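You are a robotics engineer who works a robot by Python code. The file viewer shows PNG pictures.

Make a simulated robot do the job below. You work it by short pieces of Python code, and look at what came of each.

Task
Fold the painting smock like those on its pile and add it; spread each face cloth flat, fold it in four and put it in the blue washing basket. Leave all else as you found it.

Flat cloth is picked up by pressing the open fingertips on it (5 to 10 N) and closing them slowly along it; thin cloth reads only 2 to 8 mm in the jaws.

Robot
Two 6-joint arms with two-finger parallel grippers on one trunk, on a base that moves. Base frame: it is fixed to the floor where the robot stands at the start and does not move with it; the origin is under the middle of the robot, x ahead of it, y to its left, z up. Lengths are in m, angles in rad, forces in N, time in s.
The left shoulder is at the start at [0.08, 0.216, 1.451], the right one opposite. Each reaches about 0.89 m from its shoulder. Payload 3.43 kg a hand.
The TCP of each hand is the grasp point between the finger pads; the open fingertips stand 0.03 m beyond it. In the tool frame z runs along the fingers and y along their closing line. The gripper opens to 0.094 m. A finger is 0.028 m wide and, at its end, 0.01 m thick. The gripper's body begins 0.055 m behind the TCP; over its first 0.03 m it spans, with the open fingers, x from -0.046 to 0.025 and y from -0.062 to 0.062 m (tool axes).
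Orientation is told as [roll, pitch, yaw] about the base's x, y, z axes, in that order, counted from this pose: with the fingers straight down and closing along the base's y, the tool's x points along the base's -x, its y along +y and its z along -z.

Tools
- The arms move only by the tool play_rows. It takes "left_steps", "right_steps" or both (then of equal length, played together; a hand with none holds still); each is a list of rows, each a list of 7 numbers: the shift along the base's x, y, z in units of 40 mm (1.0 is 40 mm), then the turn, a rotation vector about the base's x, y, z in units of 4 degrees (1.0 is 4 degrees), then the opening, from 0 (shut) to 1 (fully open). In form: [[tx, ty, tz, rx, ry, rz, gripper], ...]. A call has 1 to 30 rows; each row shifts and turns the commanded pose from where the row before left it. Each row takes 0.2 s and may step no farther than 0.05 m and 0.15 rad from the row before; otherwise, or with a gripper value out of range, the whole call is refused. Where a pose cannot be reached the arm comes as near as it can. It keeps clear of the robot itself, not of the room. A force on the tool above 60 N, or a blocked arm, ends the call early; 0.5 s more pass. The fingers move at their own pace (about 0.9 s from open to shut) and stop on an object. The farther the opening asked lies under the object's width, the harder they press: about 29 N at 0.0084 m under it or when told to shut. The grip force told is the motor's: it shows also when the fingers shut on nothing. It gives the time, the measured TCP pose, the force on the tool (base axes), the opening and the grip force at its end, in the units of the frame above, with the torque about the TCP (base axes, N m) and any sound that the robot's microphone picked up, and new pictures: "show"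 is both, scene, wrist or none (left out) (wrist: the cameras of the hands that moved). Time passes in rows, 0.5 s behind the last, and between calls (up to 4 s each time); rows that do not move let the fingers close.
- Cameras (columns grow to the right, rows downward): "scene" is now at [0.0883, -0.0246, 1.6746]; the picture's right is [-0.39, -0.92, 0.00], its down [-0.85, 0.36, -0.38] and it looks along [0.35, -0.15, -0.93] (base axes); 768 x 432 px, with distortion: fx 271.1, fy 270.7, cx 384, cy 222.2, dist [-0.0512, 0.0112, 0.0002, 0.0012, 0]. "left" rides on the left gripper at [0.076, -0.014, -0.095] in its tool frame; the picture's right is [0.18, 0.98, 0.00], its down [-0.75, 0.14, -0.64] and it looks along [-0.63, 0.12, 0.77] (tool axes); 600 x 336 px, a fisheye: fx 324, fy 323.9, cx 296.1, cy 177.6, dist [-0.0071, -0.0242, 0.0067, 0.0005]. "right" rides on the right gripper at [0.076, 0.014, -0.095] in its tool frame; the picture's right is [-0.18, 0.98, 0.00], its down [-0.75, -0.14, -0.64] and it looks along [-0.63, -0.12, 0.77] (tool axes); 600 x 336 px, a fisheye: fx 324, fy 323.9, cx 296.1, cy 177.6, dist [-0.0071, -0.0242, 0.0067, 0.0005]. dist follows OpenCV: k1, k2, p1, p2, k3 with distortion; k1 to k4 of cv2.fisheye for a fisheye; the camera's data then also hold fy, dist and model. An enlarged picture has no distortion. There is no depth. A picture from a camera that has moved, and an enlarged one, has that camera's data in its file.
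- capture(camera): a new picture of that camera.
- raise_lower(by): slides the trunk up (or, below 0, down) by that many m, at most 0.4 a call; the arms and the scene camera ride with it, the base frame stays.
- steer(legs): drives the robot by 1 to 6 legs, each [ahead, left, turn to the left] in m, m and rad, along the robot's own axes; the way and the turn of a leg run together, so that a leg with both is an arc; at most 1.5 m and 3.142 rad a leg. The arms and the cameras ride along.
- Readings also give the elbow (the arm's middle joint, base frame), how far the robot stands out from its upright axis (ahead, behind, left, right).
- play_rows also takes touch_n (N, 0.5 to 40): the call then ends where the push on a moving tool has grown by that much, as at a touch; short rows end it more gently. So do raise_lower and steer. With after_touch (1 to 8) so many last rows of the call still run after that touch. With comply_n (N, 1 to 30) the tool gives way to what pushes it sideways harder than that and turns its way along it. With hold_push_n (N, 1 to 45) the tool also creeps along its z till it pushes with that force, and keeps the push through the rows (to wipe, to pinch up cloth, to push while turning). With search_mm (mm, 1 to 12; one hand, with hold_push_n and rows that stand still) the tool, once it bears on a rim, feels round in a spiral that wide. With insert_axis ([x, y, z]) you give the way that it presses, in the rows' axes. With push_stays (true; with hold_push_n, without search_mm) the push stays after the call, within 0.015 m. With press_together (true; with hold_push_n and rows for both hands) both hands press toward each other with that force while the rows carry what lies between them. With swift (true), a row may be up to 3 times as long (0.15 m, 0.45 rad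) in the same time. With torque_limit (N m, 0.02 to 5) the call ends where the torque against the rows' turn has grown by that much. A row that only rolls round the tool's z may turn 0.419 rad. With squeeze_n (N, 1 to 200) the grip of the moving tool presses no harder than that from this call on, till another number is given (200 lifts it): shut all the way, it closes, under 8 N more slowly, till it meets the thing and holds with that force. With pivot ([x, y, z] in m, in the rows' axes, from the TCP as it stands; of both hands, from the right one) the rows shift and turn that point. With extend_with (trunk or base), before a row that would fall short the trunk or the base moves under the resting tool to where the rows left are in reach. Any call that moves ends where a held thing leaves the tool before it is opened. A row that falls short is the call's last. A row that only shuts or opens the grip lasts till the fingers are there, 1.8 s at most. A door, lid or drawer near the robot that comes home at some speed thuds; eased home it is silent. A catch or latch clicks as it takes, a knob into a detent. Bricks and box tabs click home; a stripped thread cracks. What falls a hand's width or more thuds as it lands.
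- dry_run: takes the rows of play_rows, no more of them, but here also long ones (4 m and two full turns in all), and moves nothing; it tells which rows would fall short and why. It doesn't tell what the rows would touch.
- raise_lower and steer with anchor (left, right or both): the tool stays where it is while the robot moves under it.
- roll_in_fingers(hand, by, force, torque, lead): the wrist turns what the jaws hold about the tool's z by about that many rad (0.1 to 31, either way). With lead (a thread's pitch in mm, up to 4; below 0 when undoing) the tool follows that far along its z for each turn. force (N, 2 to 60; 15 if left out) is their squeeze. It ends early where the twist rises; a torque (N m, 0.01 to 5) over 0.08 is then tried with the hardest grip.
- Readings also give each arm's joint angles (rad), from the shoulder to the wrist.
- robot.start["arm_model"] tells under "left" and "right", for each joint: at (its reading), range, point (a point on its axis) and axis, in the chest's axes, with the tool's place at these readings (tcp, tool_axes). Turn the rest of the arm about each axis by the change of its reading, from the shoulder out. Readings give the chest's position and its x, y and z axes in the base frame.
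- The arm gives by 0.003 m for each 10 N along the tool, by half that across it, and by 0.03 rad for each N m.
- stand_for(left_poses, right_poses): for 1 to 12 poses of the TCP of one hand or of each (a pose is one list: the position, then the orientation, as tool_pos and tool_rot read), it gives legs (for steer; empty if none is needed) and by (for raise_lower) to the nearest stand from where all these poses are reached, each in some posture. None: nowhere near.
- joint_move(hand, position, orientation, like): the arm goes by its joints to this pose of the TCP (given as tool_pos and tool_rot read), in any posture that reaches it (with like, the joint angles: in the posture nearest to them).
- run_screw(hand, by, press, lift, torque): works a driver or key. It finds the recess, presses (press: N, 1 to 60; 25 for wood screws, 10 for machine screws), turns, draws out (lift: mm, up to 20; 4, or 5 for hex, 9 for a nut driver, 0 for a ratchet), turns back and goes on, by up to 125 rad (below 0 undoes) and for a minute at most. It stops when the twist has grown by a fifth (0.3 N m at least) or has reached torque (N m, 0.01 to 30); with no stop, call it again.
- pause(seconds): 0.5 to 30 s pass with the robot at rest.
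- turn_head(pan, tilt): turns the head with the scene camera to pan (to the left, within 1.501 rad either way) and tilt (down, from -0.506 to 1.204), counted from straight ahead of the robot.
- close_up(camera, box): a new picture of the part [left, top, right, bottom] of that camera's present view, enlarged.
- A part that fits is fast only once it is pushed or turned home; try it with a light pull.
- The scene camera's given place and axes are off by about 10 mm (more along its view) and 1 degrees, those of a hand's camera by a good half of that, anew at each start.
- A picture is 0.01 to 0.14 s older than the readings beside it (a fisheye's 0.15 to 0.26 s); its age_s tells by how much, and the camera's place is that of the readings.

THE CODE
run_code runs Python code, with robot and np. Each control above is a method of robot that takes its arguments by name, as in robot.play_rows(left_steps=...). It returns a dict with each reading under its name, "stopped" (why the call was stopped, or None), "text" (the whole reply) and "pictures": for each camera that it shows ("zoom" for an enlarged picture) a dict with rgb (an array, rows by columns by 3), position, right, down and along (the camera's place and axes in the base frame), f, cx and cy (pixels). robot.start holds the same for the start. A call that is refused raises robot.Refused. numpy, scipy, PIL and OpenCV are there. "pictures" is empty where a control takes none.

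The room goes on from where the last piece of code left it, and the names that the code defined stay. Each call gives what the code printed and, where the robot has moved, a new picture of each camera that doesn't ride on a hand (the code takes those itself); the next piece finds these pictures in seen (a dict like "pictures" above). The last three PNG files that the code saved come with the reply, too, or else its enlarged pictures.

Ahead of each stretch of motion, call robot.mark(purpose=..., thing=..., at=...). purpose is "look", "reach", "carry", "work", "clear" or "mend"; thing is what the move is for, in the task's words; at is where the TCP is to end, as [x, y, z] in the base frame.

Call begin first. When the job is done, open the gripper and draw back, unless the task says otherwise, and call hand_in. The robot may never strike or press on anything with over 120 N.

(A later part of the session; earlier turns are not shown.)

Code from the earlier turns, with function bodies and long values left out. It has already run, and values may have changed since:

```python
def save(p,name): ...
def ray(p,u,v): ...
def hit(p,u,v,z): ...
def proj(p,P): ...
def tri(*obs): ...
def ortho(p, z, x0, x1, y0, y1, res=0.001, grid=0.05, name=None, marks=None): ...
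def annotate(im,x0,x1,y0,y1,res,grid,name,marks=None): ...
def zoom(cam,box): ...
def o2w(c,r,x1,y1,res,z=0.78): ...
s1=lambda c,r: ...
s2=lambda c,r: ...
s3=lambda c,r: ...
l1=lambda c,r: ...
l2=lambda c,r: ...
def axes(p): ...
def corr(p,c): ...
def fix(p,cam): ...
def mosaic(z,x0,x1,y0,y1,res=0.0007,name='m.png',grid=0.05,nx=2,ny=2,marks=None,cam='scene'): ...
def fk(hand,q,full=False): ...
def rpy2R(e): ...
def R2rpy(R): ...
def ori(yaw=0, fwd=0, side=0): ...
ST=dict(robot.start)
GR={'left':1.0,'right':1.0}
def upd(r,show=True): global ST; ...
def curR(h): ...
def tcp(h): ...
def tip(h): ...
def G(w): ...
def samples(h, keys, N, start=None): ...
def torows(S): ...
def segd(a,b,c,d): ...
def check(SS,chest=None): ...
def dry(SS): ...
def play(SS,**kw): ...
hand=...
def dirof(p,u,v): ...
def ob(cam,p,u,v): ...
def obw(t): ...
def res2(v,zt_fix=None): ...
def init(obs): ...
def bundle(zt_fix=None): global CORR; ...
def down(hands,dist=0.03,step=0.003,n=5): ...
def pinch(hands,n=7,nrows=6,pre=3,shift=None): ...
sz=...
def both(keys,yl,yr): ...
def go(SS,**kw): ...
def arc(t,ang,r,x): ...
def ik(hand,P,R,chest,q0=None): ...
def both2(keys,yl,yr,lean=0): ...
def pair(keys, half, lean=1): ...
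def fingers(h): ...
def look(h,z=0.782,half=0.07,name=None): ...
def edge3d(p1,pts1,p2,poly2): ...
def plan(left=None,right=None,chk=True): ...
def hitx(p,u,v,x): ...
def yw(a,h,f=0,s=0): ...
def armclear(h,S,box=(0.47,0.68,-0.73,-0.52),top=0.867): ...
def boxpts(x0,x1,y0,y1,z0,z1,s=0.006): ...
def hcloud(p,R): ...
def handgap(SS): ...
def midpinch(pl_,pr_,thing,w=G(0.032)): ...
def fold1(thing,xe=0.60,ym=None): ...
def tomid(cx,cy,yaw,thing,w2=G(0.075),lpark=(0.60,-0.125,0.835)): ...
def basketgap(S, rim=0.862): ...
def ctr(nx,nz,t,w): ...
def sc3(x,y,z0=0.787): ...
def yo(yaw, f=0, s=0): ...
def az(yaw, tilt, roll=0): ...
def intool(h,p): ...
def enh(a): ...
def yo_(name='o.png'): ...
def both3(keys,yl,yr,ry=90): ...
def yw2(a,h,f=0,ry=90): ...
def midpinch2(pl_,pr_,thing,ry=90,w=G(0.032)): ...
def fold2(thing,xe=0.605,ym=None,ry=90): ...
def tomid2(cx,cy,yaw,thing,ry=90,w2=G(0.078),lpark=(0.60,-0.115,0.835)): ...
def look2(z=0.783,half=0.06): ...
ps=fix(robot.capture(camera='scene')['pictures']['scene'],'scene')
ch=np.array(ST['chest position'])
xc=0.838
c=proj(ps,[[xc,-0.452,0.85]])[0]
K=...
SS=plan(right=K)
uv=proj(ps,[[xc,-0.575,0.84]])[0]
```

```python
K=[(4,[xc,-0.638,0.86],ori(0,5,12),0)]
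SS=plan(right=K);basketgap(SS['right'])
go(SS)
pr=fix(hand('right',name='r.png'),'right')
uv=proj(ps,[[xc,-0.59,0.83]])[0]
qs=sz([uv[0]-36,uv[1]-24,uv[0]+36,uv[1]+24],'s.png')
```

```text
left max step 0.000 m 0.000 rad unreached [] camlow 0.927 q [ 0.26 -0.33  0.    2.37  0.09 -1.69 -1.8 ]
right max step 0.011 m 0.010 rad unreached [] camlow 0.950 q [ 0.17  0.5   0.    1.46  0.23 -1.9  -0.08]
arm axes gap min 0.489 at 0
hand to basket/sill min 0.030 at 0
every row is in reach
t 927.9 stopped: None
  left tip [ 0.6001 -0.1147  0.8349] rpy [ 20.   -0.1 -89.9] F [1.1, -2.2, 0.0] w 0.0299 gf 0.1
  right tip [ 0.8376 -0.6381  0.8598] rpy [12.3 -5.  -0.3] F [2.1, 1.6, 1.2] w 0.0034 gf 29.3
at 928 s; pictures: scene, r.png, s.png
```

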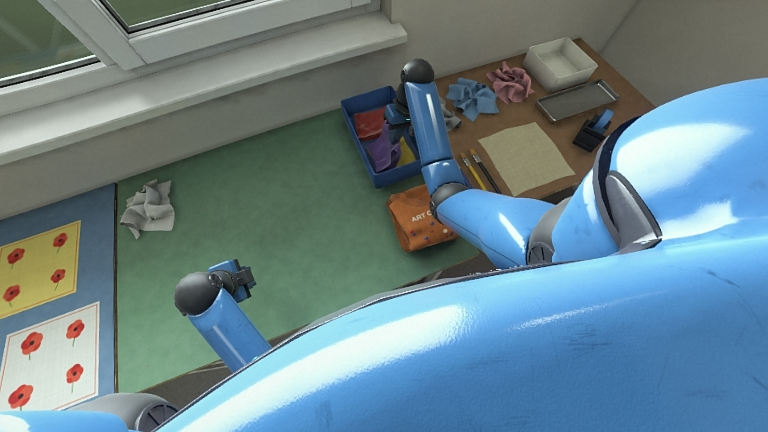

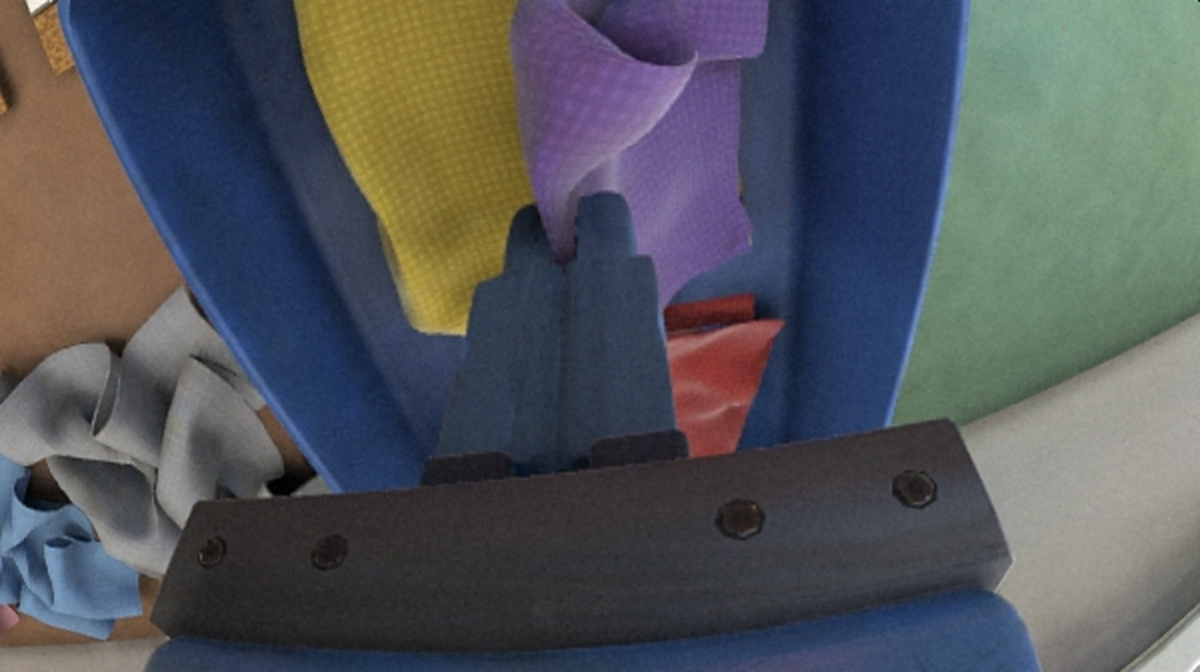

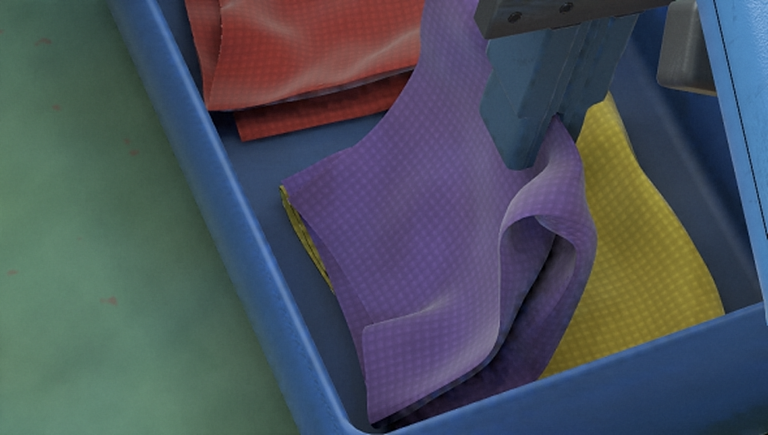

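```python
K=[(3,[xc,-0.655,0.838],ori(0,2,11),0),(6,[xc,-0.670,0.819],ori(0,0,9),0),(8,[xc,-0.677,0.812],ori(0,0,7),0)]
SS=plan(right=K);basketgap(SS['right'])
go(SS)
pr=fix(hand('right',name='r.png'),'right')
uv=proj(ps,[[xc,-0.61,0.81]])[0]
qs=sz([uv[0]-36,uv[1]-24,uv[0]+36,uv[1]+24],'s.png')
```

```text
left max step 0.000 m 0.000 rad unreached [] camlow 0.927 q [ 0.26 -0.33  0.    2.37  0.09 -1.69 -1.8 ]
right max step 0.011 m 0.024 rad unreached [] camlow 0.911 q [ 0.2   0.55  0.    1.24  0.12 -1.81 -0.17]
arm axes gap min 0.503 at 0
hand to basket/sill min 0.007 at 8
every row is in reach
t 930.1 stopped: None
  left tip [ 0.6001 -0.1146  0.8348] rpy [ 20.   -0.1 -89.9] F [1.1, -2.2, 0.1] w 0.0299 gf 0.1
  right tip [ 0.8384 -0.6765  0.8118] rpy [ 6.8 -0.2 -0.1] F [1.4, -0.7, 3.2] w 0.0034 gf 29.2
at 930 s; pictures: scene, r.png, s.png
```

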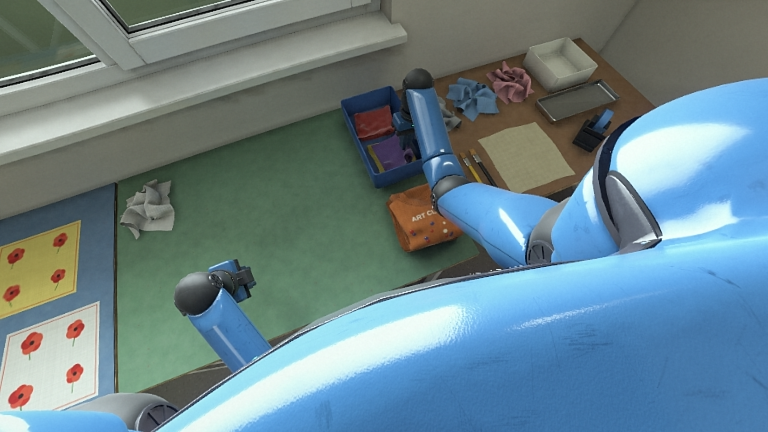

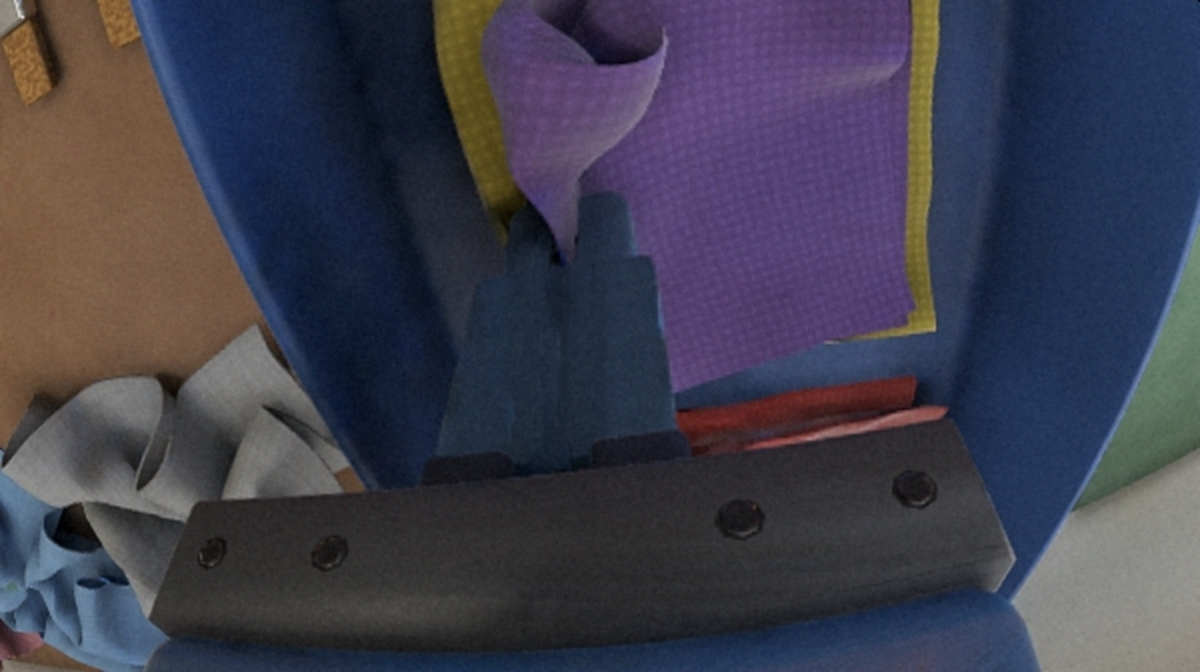

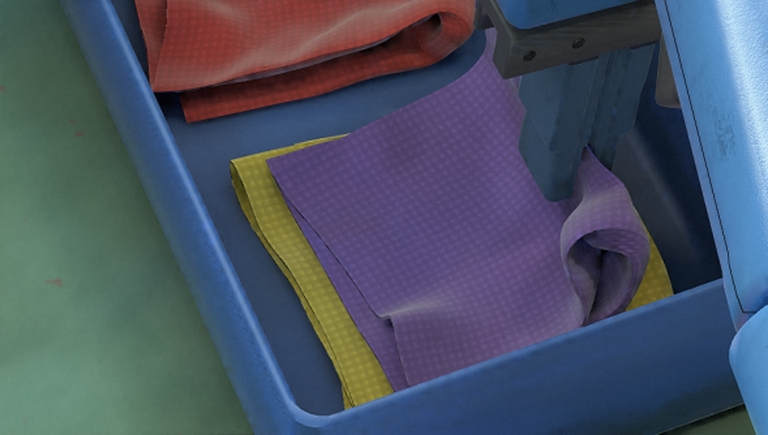

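```python
R=[(3,[xc,-0.678,0.813],ori(0,0,7),G(0.022)),(6,[xc,-0.682,0.821],ori(0,0,6),G(0.024)),(10,[xc,-0.679,0.851],ori(0,5,4),G(0.024)),(14,[xc-0.006,-0.655,0.892],ori(0,13,2),G(0.026))]
SS=plan(right=R)
basketgap(SS['right'])
robot.mark(purpose='clear',thing='purple face cloth',at=[xc-0.013,-0.655,0.921])
go(SS)
pr=fix(hand('right',name='r.png'),'right')
qs=sz([uv[0]-36,uv[1]-24,uv[0]+36,uv[1]+24],'s.png')
```

```text
left max step 0.000 m 0.000 rad unreached [] camlow 0.927 q [ 0.26 -0.33  0.    2.37  0.09 -1.69 -1.8 ]
right max step 0.016 m 0.048 rad unreached [] camlow 0.911 q [ 0.13  0.42  0.    1.69  0.07 -1.9  -0.1 ]
arm axes gap min 0.487 at 14
hand to basket/sill min 0.004 at 5
every row is in reach
t 933.3 stopped: None
  left tip [ 0.6002 -0.1147  0.8348] rpy [ 20.   -0.1 -89.9] F [1.2, -2.2, 0.1] w 0.0299 gf 0.1
  right tip [ 0.8318 -0.6558  0.8922] rpy [  1.9 -12.9  -0.2] F [1.0, 0.6, 1.0] w 0.0255 gf 0.1
at 933 s; pictures: scene, r.png, s.png
```

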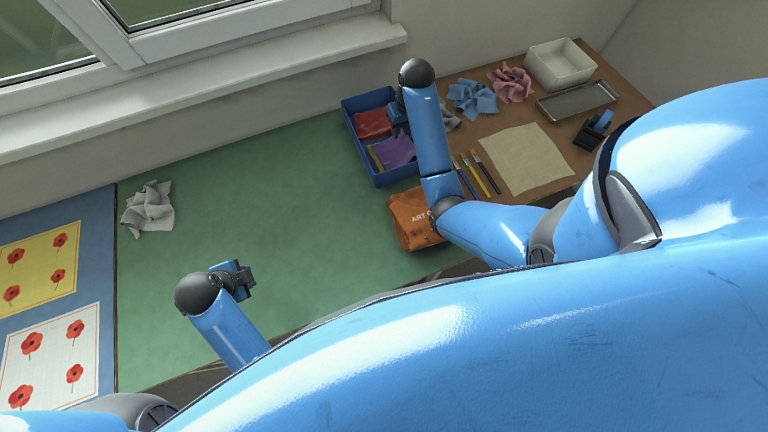

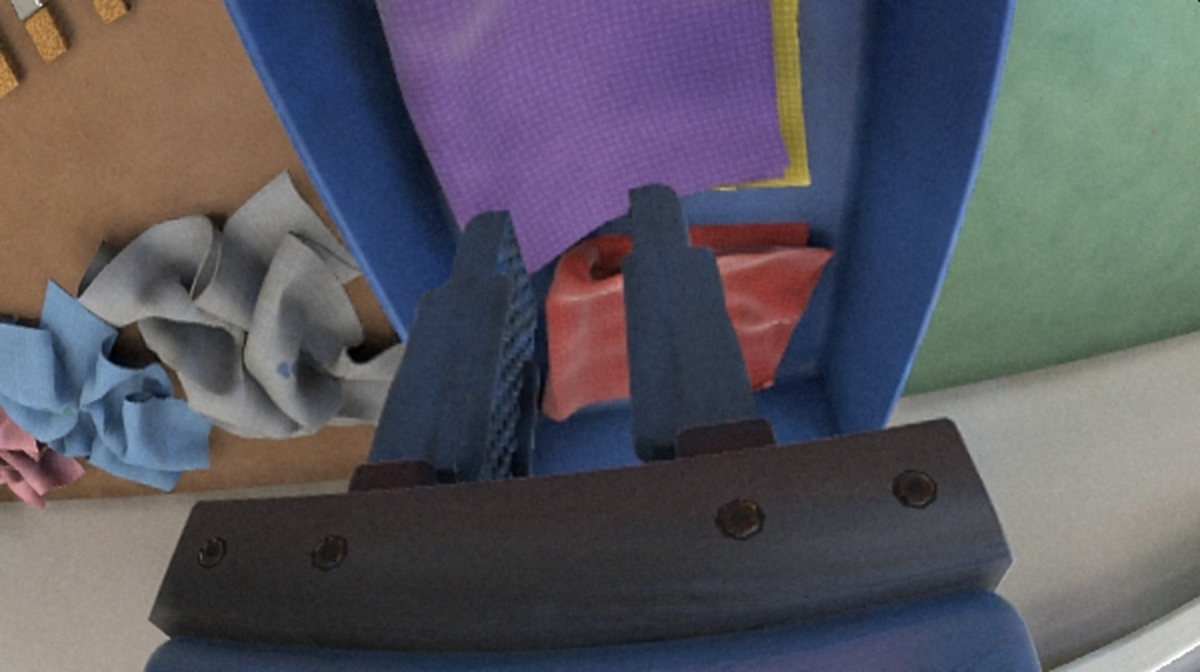

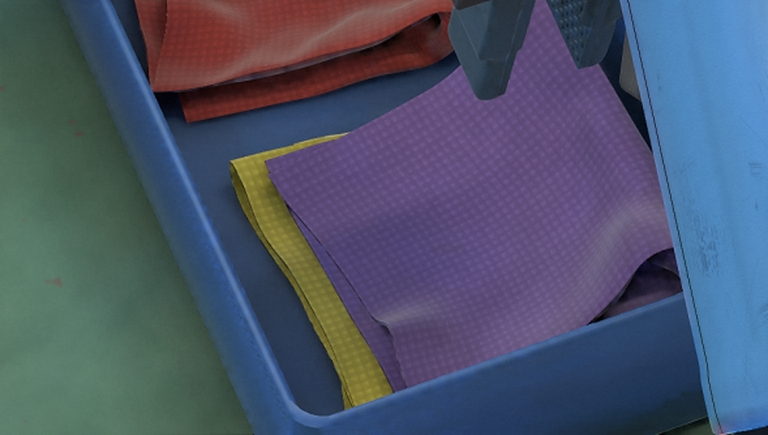

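```python
print({k:v for k,v in ST.items() if 'stand' in k or 'out' in k})
print([l for l in ST['text'].split('\n') if 'stands' in l])
c=proj(ps,[[0.92,0.18,0.79]])[0];qw=sz([c[0]-30,c[1]-24,c[0]+30,c[1]+24],'s.png')
for bx,by,dz in((0.232,-0.05,0),(0.232,-0.05,-0.1),(0.232,-0.02,0),(0.215,0.04,0),(0.2,0.09,0),(0.2,0.13,0)):
    ch=np.array([bx,by,1.3018+dz])
    for h,p,Rm in(('right',[0.875,0.111,0.781],yo(108,3.5,1)),('left',[0.885,0.21,0.781],yo(-90+180,0)@np.diag([-1,-1,1.]))):
        q,e=ik(h,np.array(p)-0.03*Rm[:,2],Rm,ch,np.array([-0.3,0.72,0,0.85,0,-1.5,-1.3]));print(bx,by,dz,h,np.round(q,2),np.round(e,4))
```

```text
{'stands out': [0.63, 0.4, 0.38, 0.32], "left joints allow a turn about the tool's z of": [1.222, -4.712], "right joints allow a turn about the tool's z of": [2.967, -2.793]}
['stands out: [0.63, 0.4, 0.38, 0.32]']
0.232 -0.05 0 right [-0.59  1.05  0.    0.22  0.   -1.11 -1.3 ] 0.0284
0.232 -0.05 0 left [ 0.08  0.68  0.    0.92  0.   -1.6  -1.65] 0.0
0.232 -0.05 -0.1 right [-0.59  1.19  0.    0.22  0.   -1.34 -1.3 ] 0.0032
0.232 -0.05 -0.1 left [ 0.08  0.7   0.    1.19  0.   -1.9  -1.65] 0.0
0.232 -0.02 0 right [-0.55  1.04  0.    0.22  0.   -1.14 -1.33] 0.0172
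0.232 -0.02 0 left [ 0.03  0.67  0.    0.93  0.   -1.61 -1.6 ] 0.0
0.215 0.04 0 right [-0.46  1.04  0.    0.22  0.01 -1.17 -1.43] 0.0076
0.215 0.04 0 left [-0.08  0.76  0.    0.78  0.   -1.54 -1.49] 0.0
0.2 0.09 0 right [-0.37  1.04  0.    0.22  0.01 -1.18 -1.52] 0.0033
0.2 0.09 0 left [-0.16  0.89  0.    0.52  0.   -1.41 -1.41] 0.0
0.2 0.13 0 right [-0.31  0.89  0.    0.52  0.02 -1.35 -1.58] 0.0
0.2 0.13 0 left [-0.22  0.99  0.    0.32  0.   -1.31 -1.35] 0.0
at 933 s; pictures: s.png
```

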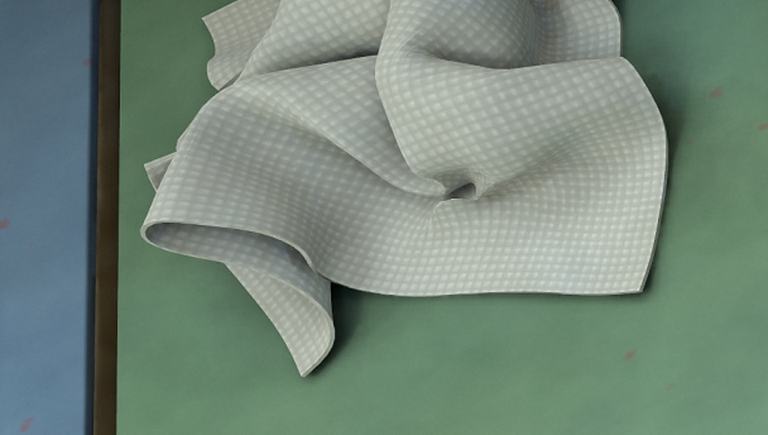

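```python
robot.mark(purpose='reach',thing='white face cloth',at=[0.795,-0.16,0.921])
r=upd(robot.steer(legs=[[-0.029,0.495,0]]))
print({k:v for k,v in r.items() if 'base' in k or 'chest' in k})
ps=fix(robot.capture(camera='scene')['pictures']['scene'],'scene')
im,zz=mosaic(0.783,0.82,1.10,0.04,0.30,0.0003,'m.png',0.02)
uv=proj(ps,[[0.85,-0.63,0.80]])[0]
qs=sz([uv[0]-36,uv[1]-27,uv[0]+36,uv[1]+27],'s.png')
```

```text
t 941.0 stopped: stopped in leg 1: the robot was blocked (the scanner: something stands in the base's way); the commanded pose is now the measured one
  left tip [0.5719 0.3921 0.8348] rpy [ 20.   -0.1 -89.8] F [0.4, -1.2, -1.0] w 0.0299 gf 0.2
  right tip [ 0.8051 -0.1484  0.8923] rpy [  2.  -12.9  -0.1] F [1.3, 0.3, 3.0] w 0.0255 gf 0.1
{'chest position': [0.2028, 0.1206, 1.3018], 'chest axes': [[1.0, 0.0015, -0.0002], [-0.0015, 1.0, 0.0], [0.0002, 0.0, 1.0]]}
at 941 s; pictures: scene, m.png, s.png
```

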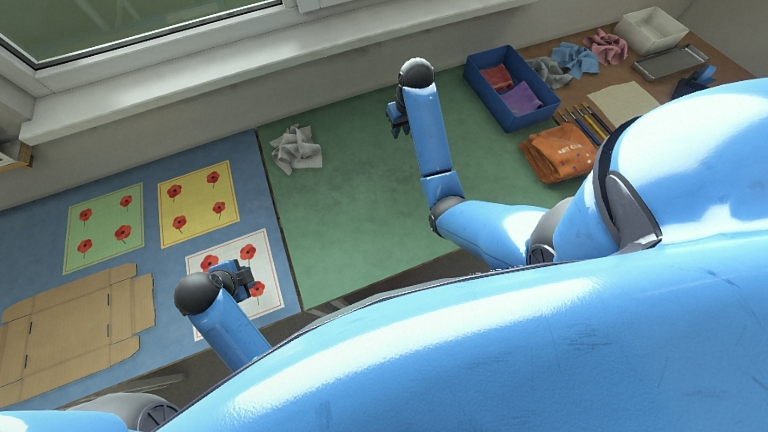

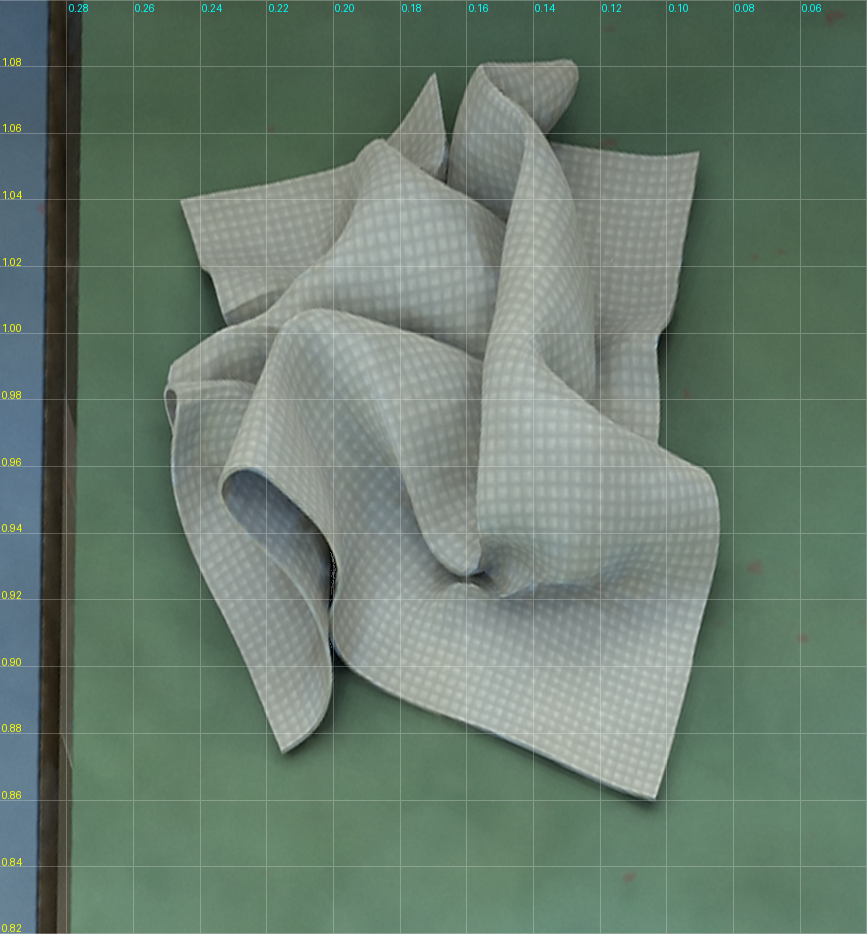

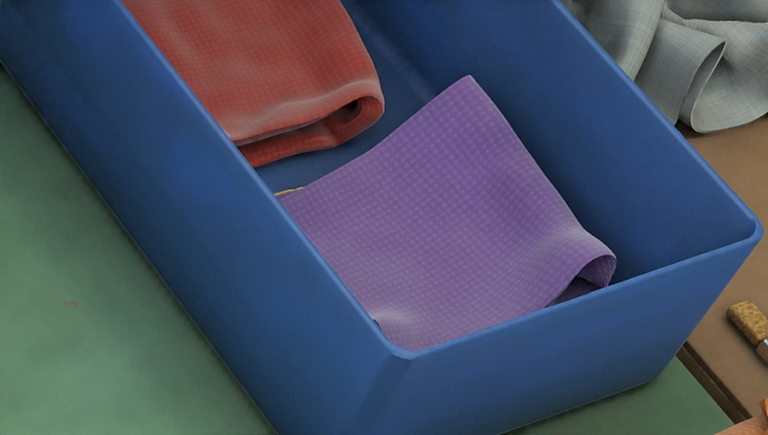

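```python
w=G(0.032)
L=[(7,[0.70,0.335,0.86],ori(-90,17),w),(14,[0.81,0.275,0.86],ori(-90,11),w)]
R_=[(6,[0.83,-0.01,0.868],ori(34,10,1),w),(11,[0.858,0.092,0.824],yo(66,6,2),w),(14,[0.869,0.1075,0.799],yo(71,4,1),w)]
SS=plan(left=L,right=R_);handgap(SS)
robot.mark(purpose='reach',thing='white face cloth',at=[0.868,0.1075,0.811])
go(SS)
p=look('right',z=0.7825,half=0.05)
pr=fix(hand('right',name='r.png'),'right');pl=fix(hand('left',name='l.png'),'left')
```

```text
left max step 0.027 m 0.020 rad unreached [] camlow 0.927 q [-0.13  0.43  0.    1.59 -0.02 -1.82 -1.45]
right max step 0.031 m 0.134 rad unreached [] camlow 0.897 q [-0.34  0.81  0.    0.73 -0.03 -1.48 -0.89]
arm axes gap min 0.179 at 14
hand gap min 0.038 at 14
every row is in reach
t 944.2 stopped: None
  left tip [0.8103 0.2751 0.8598] rpy [ 11.1   0.1 -90. ] F [0.1, -0.2, 2.4] w 0.0299 gf 0.0
  right tip [0.8685 0.1073 0.799 ] rpy [-4.2 -0.9 71.2] F [3.9, -0.4, 2.2] w 0.0325 gf 0.2
at 944 s; pictures: scene, or.png, r.png, l.png
```

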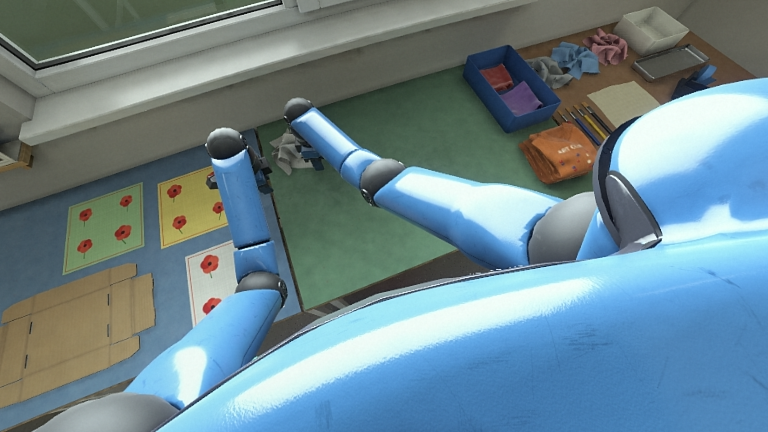

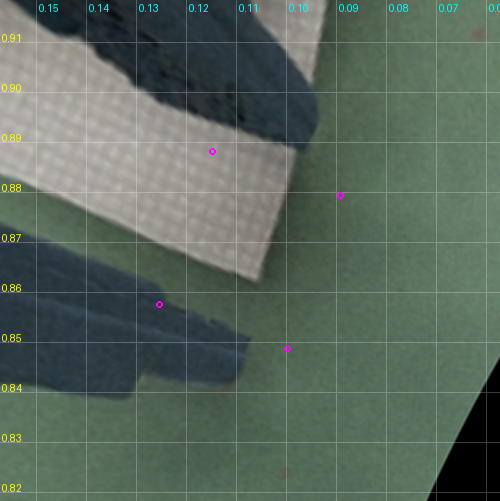

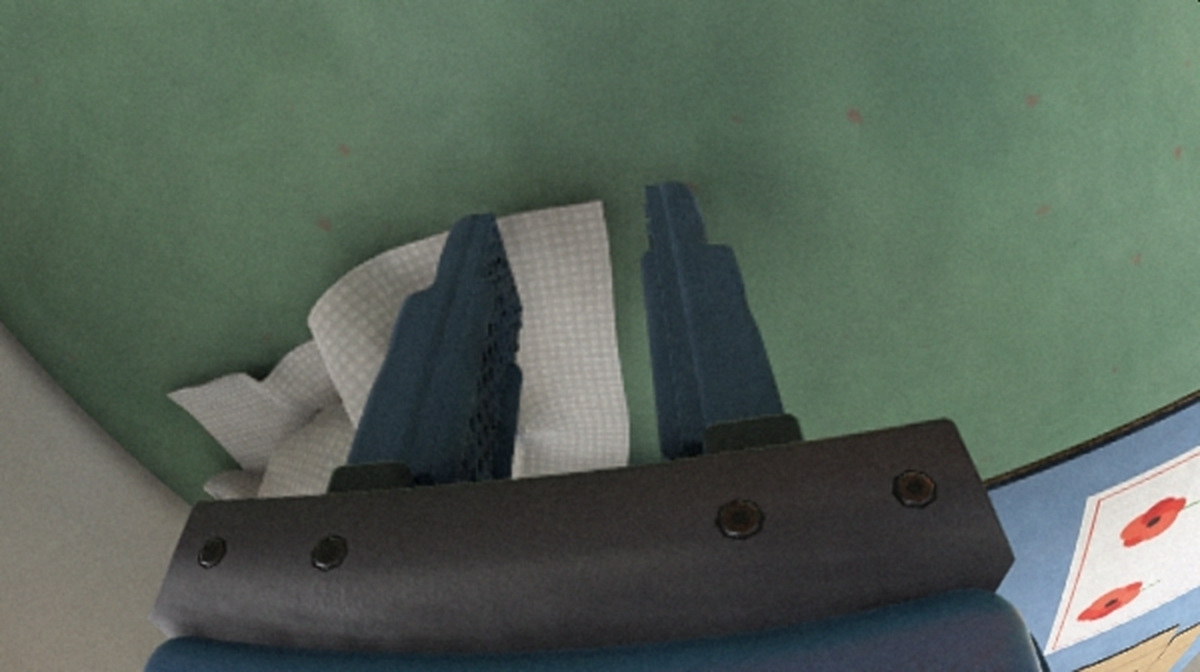

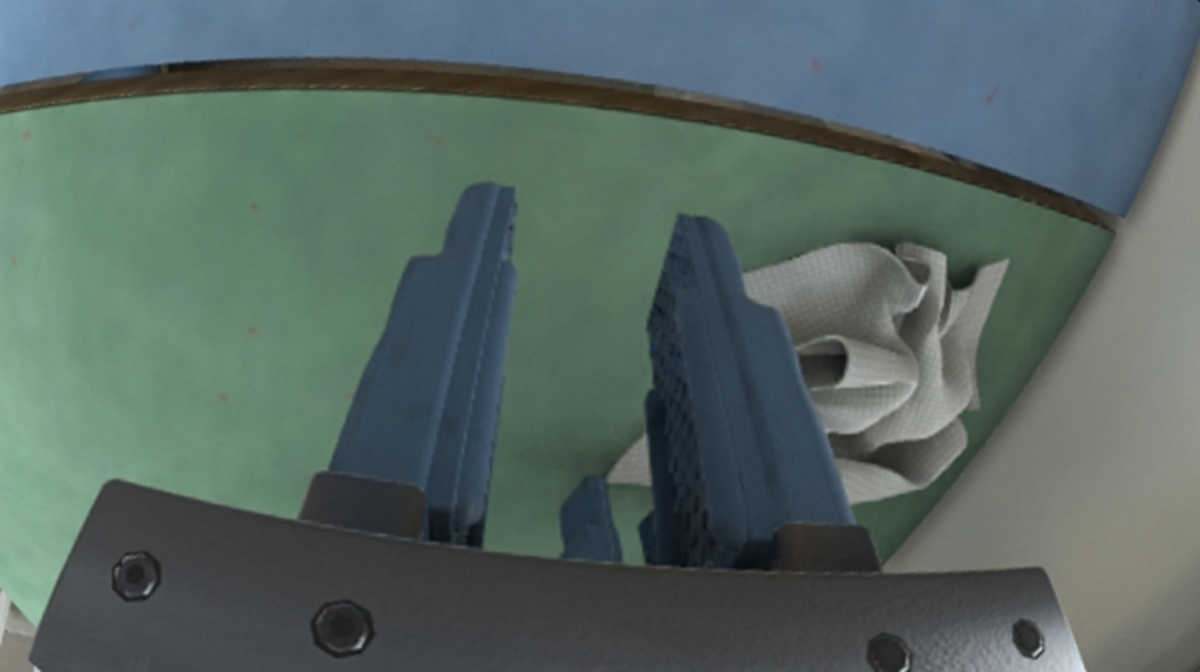

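```python
SS=plan(right=[(3,[0.8725,0.1093,0.7845],yo(69,3.5,0.5),w)]);go(SS)
robot.mark(purpose='work',thing='white face cloth',at=[0.871,0.1093,0.811])
pinch(['right'],n=8,nrows=6,pre=2)
qr=sz([225,60,345,160],'r.png','right')
```

```text
left max step 0.000 m 0.000 rad unreached [] camlow 0.958 q [-0.13  0.43  0.    1.59 -0.03 -1.82 -1.45]
right max step 0.007 m 0.020 rad unreached [] camlow 0.884 q [-0.35  0.88  0.    0.55 -0.03 -1.38 -0.85]
arm axes gap min 0.177 at 3
every row is in reach
t 945.1 stopped: None
  left tip [0.8105 0.2753 0.8596] rpy [ 11.2   0.1 -90. ] F [-0.1, -0.2, 2.1] w 0.0299 gf 0.0
  right tip [0.8726 0.1093 0.7843] rpy [-3.1 -0.8 69.1] F [0.9, -0.3, 2.7] w 0.0325 gf 0.1
t 952.6 stopped: None
  left tip [0.8094 0.2753 0.8602] rpy [ 11.2   0.1 -90. ] F [0.1, 0.2, 2.2] w 0.0299 gf 0.0
  right tip [0.8734 0.1096 0.7822] rpy [-3.4 -0.5 69. ] F [2.8, 0.4, 7.8] w 0.007 gf 4.3
at 953 s; pictures: scene, r.png
```

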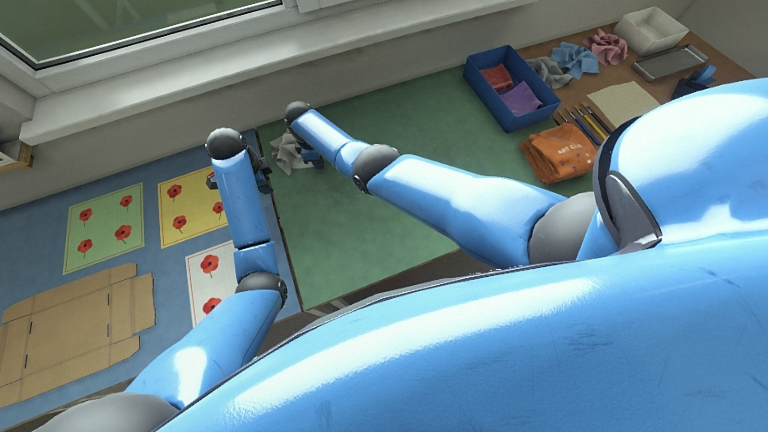

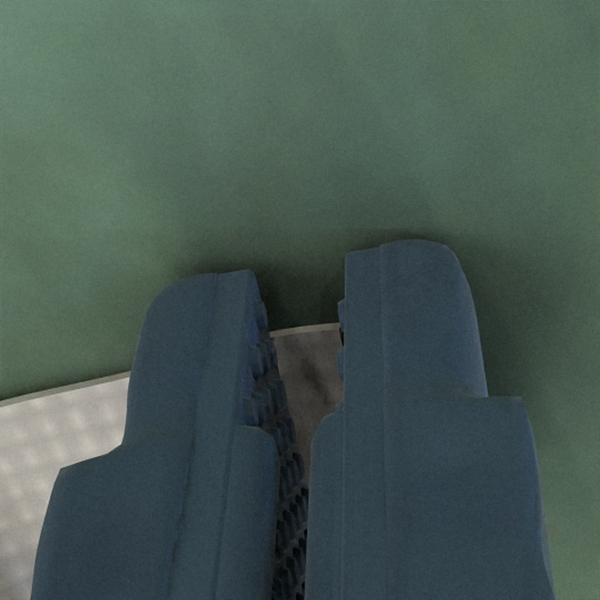

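```python
c=proj(ps,[[0.872,0.115,0.785]])[0];qs=sz([c[0]-12,c[1]-9,c[0]+12,c[1]+9],'s.png')
pl=fix(hand('left'),'left');u=proj(pl,[[0.872,0.115,0.785]])[0];print(u)
ql=sz([u[0]-35,u[1]-35,u[0]+35,u[1]+35],'l.png','left')
qr=sz([260,90,310,140],'r.png','right')
```

```text
[313.4764211  233.26027233]
at 953 s; pictures: s.png, l.png, r.png
```

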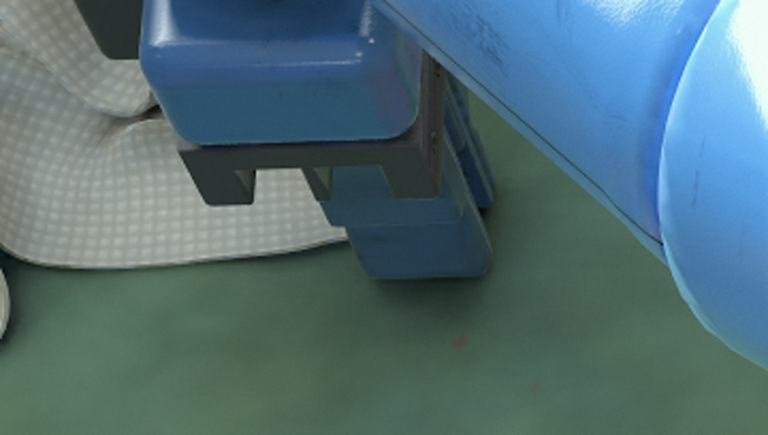

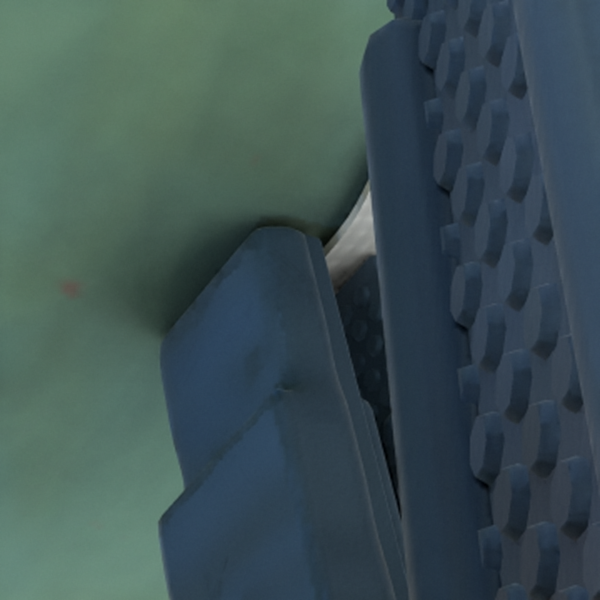

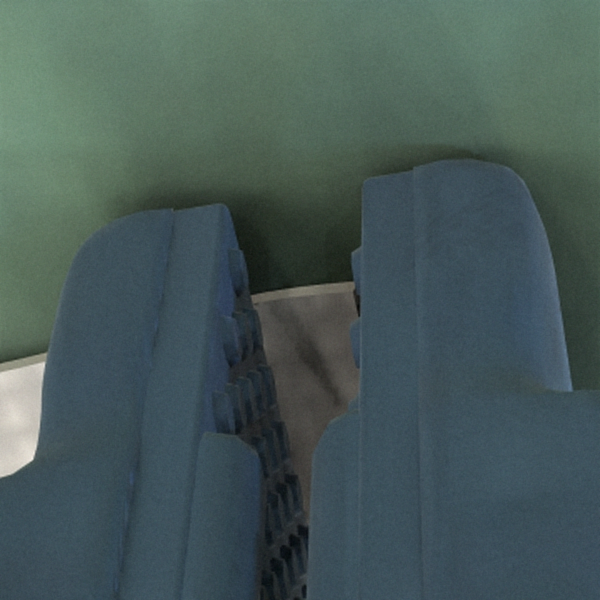

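```python
t0=tip('right')
SS=plan(right=[(2,t0+[0,0,0.006],yo(70,3.5,0.5),G(0.008)),(6,[0.872,0.110,0.797],yo(86,3,0.5),w)])
robot.mark(purpose='mend',thing='white face cloth',at=[0.871,0.11,0.811])
go(SS)
p=look('right',z=0.7825,half=0.05)
qr=sz([225,60,345,160],'r.png','right')
```

```text
left max step 0.000 m 0.000 rad unreached [] camlow 0.958 q [-0.13  0.43  0.    1.59 -0.03 -1.82 -1.45]
right max step 0.004 m 0.095 rad unreached [] camlow 0.881 q [-0.34  0.86  0.    0.63 -0.01 -1.44 -1.16]
arm axes gap min 0.178 at 1
every row is in reach
t 954.1 stopped: None
  left tip [0.81   0.2753 0.8599] rpy [ 11.2   0.1 -90. ] F [0.2, -1.1, 2.1] w 0.0299 gf 0.0
  right tip [0.8718 0.1098 0.7939] rpy [-3.1 -0.6 85.8] F [2.8, -0.6, 0.6] w 0.0317 gf 0.2
at 954 s; pictures: scene, or.png, r.png
```

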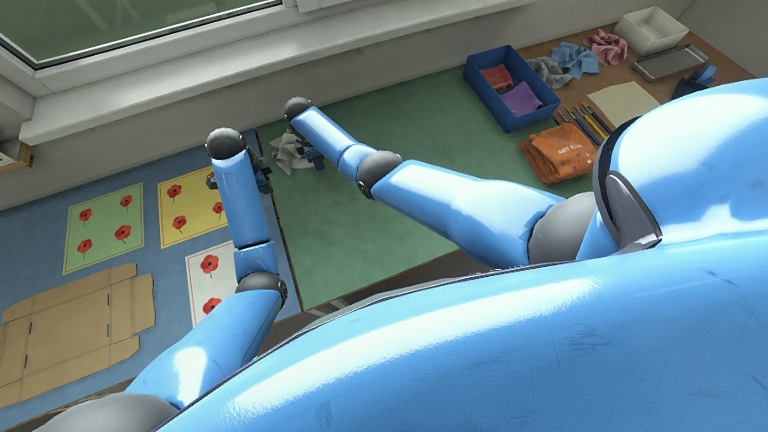

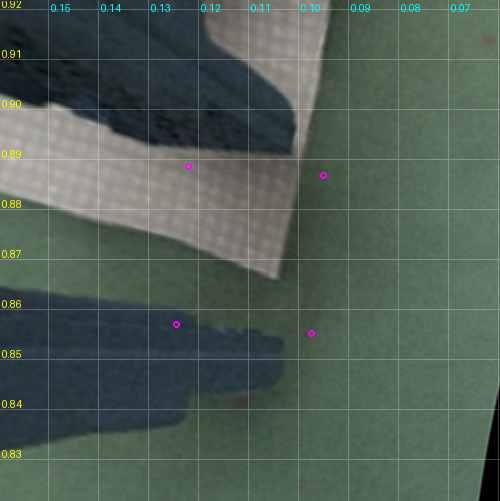

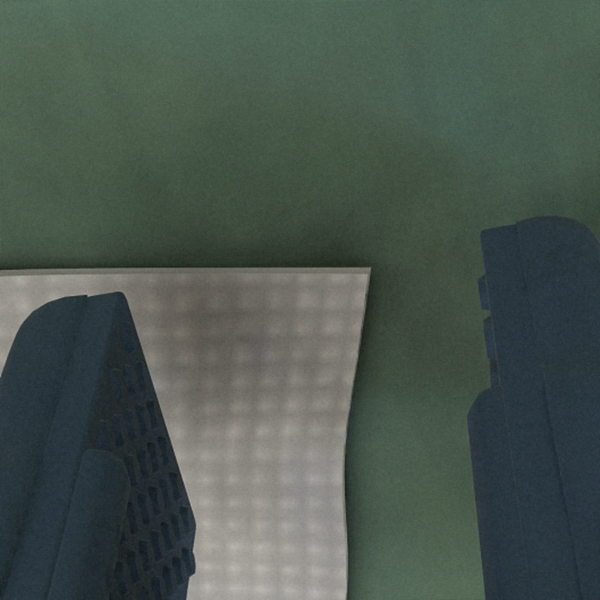

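```python
SS=plan(right=[(3,[0.878,0.109,0.7845],yo(86,2,0),G(0.035))]);go(SS)
pinch(['right'],n=8,nrows=5,pre=2)
qr=sz([225,60,345,160],'r.png','right')
```

```text
left max step 0.000 m 0.000 rad unreached [] camlow 0.958 q [-0.13  0.42  0.    1.59 -0.03 -1.82 -1.45]
right max step 0.006 m 0.010 rad unreached [] camlow 0.884 q [-0.34  0.99  0.    0.33 -0.01 -1.29 -1.16]
arm axes gap min 0.180 at 0
every row is in reach
t 955.6 stopped: None
  left tip [0.8099 0.2752 0.8599] rpy [ 11.2   0.1 -90. ] F [0.2, -0.9, 1.2] w 0.0299 gf 0.0
  right tip [0.8777 0.1089 0.7849] rpy [-1.8  0.  86.1] F [1.4, 1.4, -0.1] w 0.0348 gf 0.1
t 956.3 stopped: None
  left tip [0.8095 0.2753 0.8602] rpy [ 11.2   0.1 -90. ] F [-0.9, -0.7, 0.6] w 0.0299 gf 0.0
  right tip [0.8777 0.109  0.7813] rpy [-2.   0.  86.1] F [1.7, 0.4, 3.2] w 0.0348 gf 0.0
['right hand out of reach, approached as far as the arm can: row 2 (row 2: the arm is stretched; short by 0.0 m and 0.0 rad)']
at 956 s; pictures: scene, r.png
```

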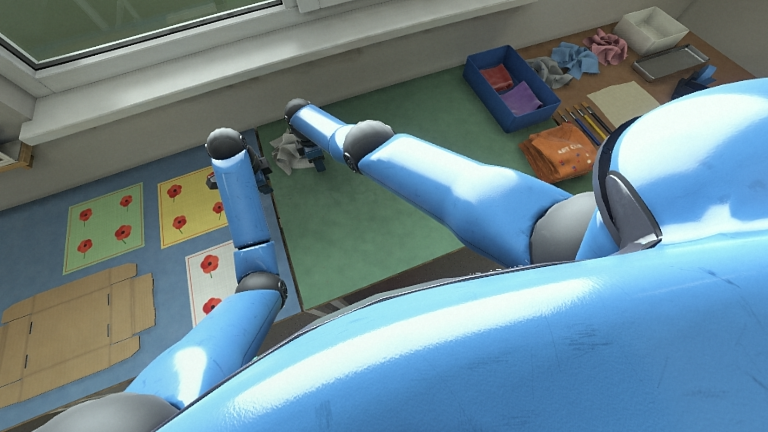

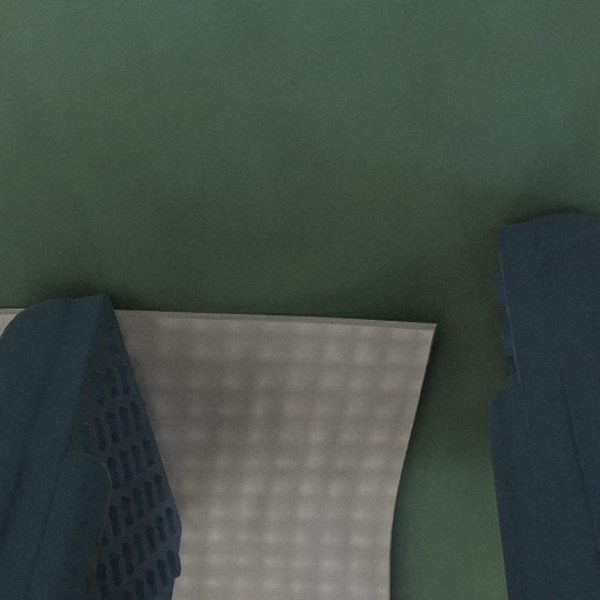

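```python
GR['right']=G(0.035)
r=upd(robot.raise_lower(by=-0.04,anchor='both'))
print(ST['right_joint angles'],ST['chest position'])
qr=sz([225,60,345,160],'r0.png','right')
pinch(['right'],n=8,nrows=5,pre=2)
qr=sz([225,60,345,160],'r.png','right')
```

```text
t 956.8 stopped: None
  left tip [0.8095 0.2753 0.86  ] rpy [ 11.2   0.1 -90. ] F [-0.6, -0.7, 1.0] w 0.0299 gf 0.0
  right tip [0.8776 0.1089 0.7812] rpy [-1.9  0.  86.1] F [0.1, -0.5, 5.5] w 0.0351 gf 0.2
[-0.333, 1.07, 0.0, 0.152, -0.014, -1.19, -1.162] [0.2023, 0.1208, 1.3008]
t 959.8 stopped: None
  left tip [0.8093 0.2753 0.8603] rpy [ 11.2   0.1 -90. ] F [-0.7, -0.2, 0.8] w 0.0299 gf 0.0
  right tip [0.8782 0.1091 0.7816] rpy [-2.2 -0.2 86.1] F [4.9, 0.5, 8.5] w 0.0026 gf 24.7
at 960 s; pictures: scene, r0.png, r.png
```

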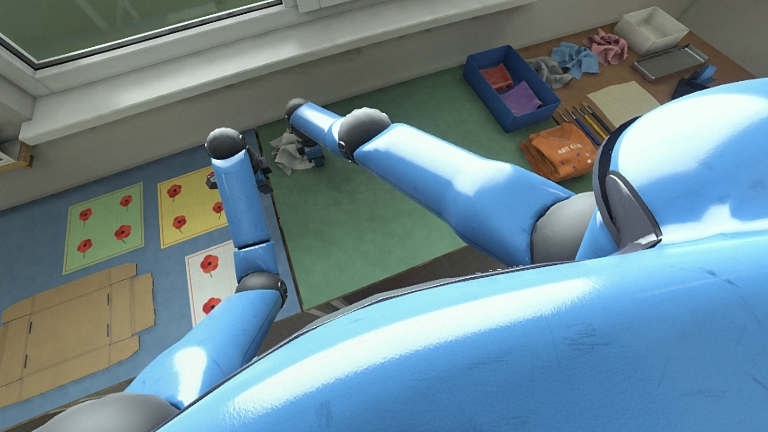

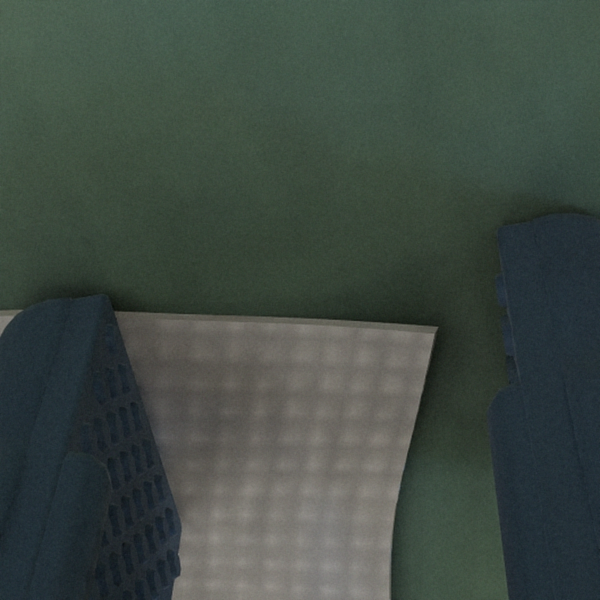

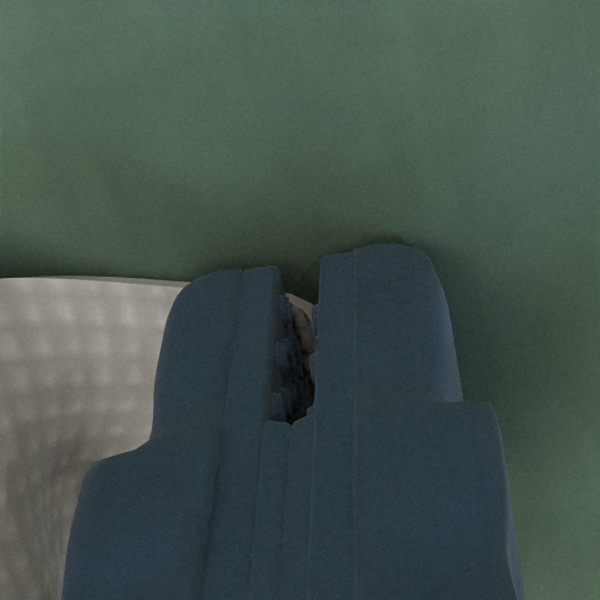

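```python
R_=[(3,[0.874,0.106,0.803],yo(86,4,0),0),(7,[0.866,0.065,0.828],yo(87,7),0),(11,[0.858,0.015,0.838],yo(88,9),0)]
SS=plan(right=R_);handgap(SS)
robot.mark(purpose='work',thing='white face cloth',at=[0.853,0.015,0.868])
go(SS)
im,zz=mosaic(0.783,0.80,1.10,0.0,0.30,0.0003,'m.png',0.02)
pr=fix(hand('right',name='r.png'),'right');pl=fix(hand('left',name='l.png'),'left')
```

```text
left max step 0.000 m 0.000 rad unreached [] camlow 0.958 q [-0.13  0.43  0.    1.59 -0.03 -1.83 -1.45]
right max step 0.017 m 0.015 rad unreached [] camlow 0.881 q [-0.2   0.6   0.    1.24 -0.04 -1.68 -1.34]
arm axes gap min 0.183 at 2
hand gap min 0.049 at 2
every row is in reach
t 962.8 stopped: None
  left tip [0.8099 0.2752 0.8599] rpy [ 11.2   0.1 -90. ] F [-0.9, -1.1, 1.8] w 0.0299 gf 0.0
  right tip [0.857  0.0144 0.8346] rpy [-8.4  0.1 88. ] F [1.4, 1.2, -0.1] w 0.0023 gf 24.8
at 963 s; pictures: scene, m.png, r.png, l.png
```

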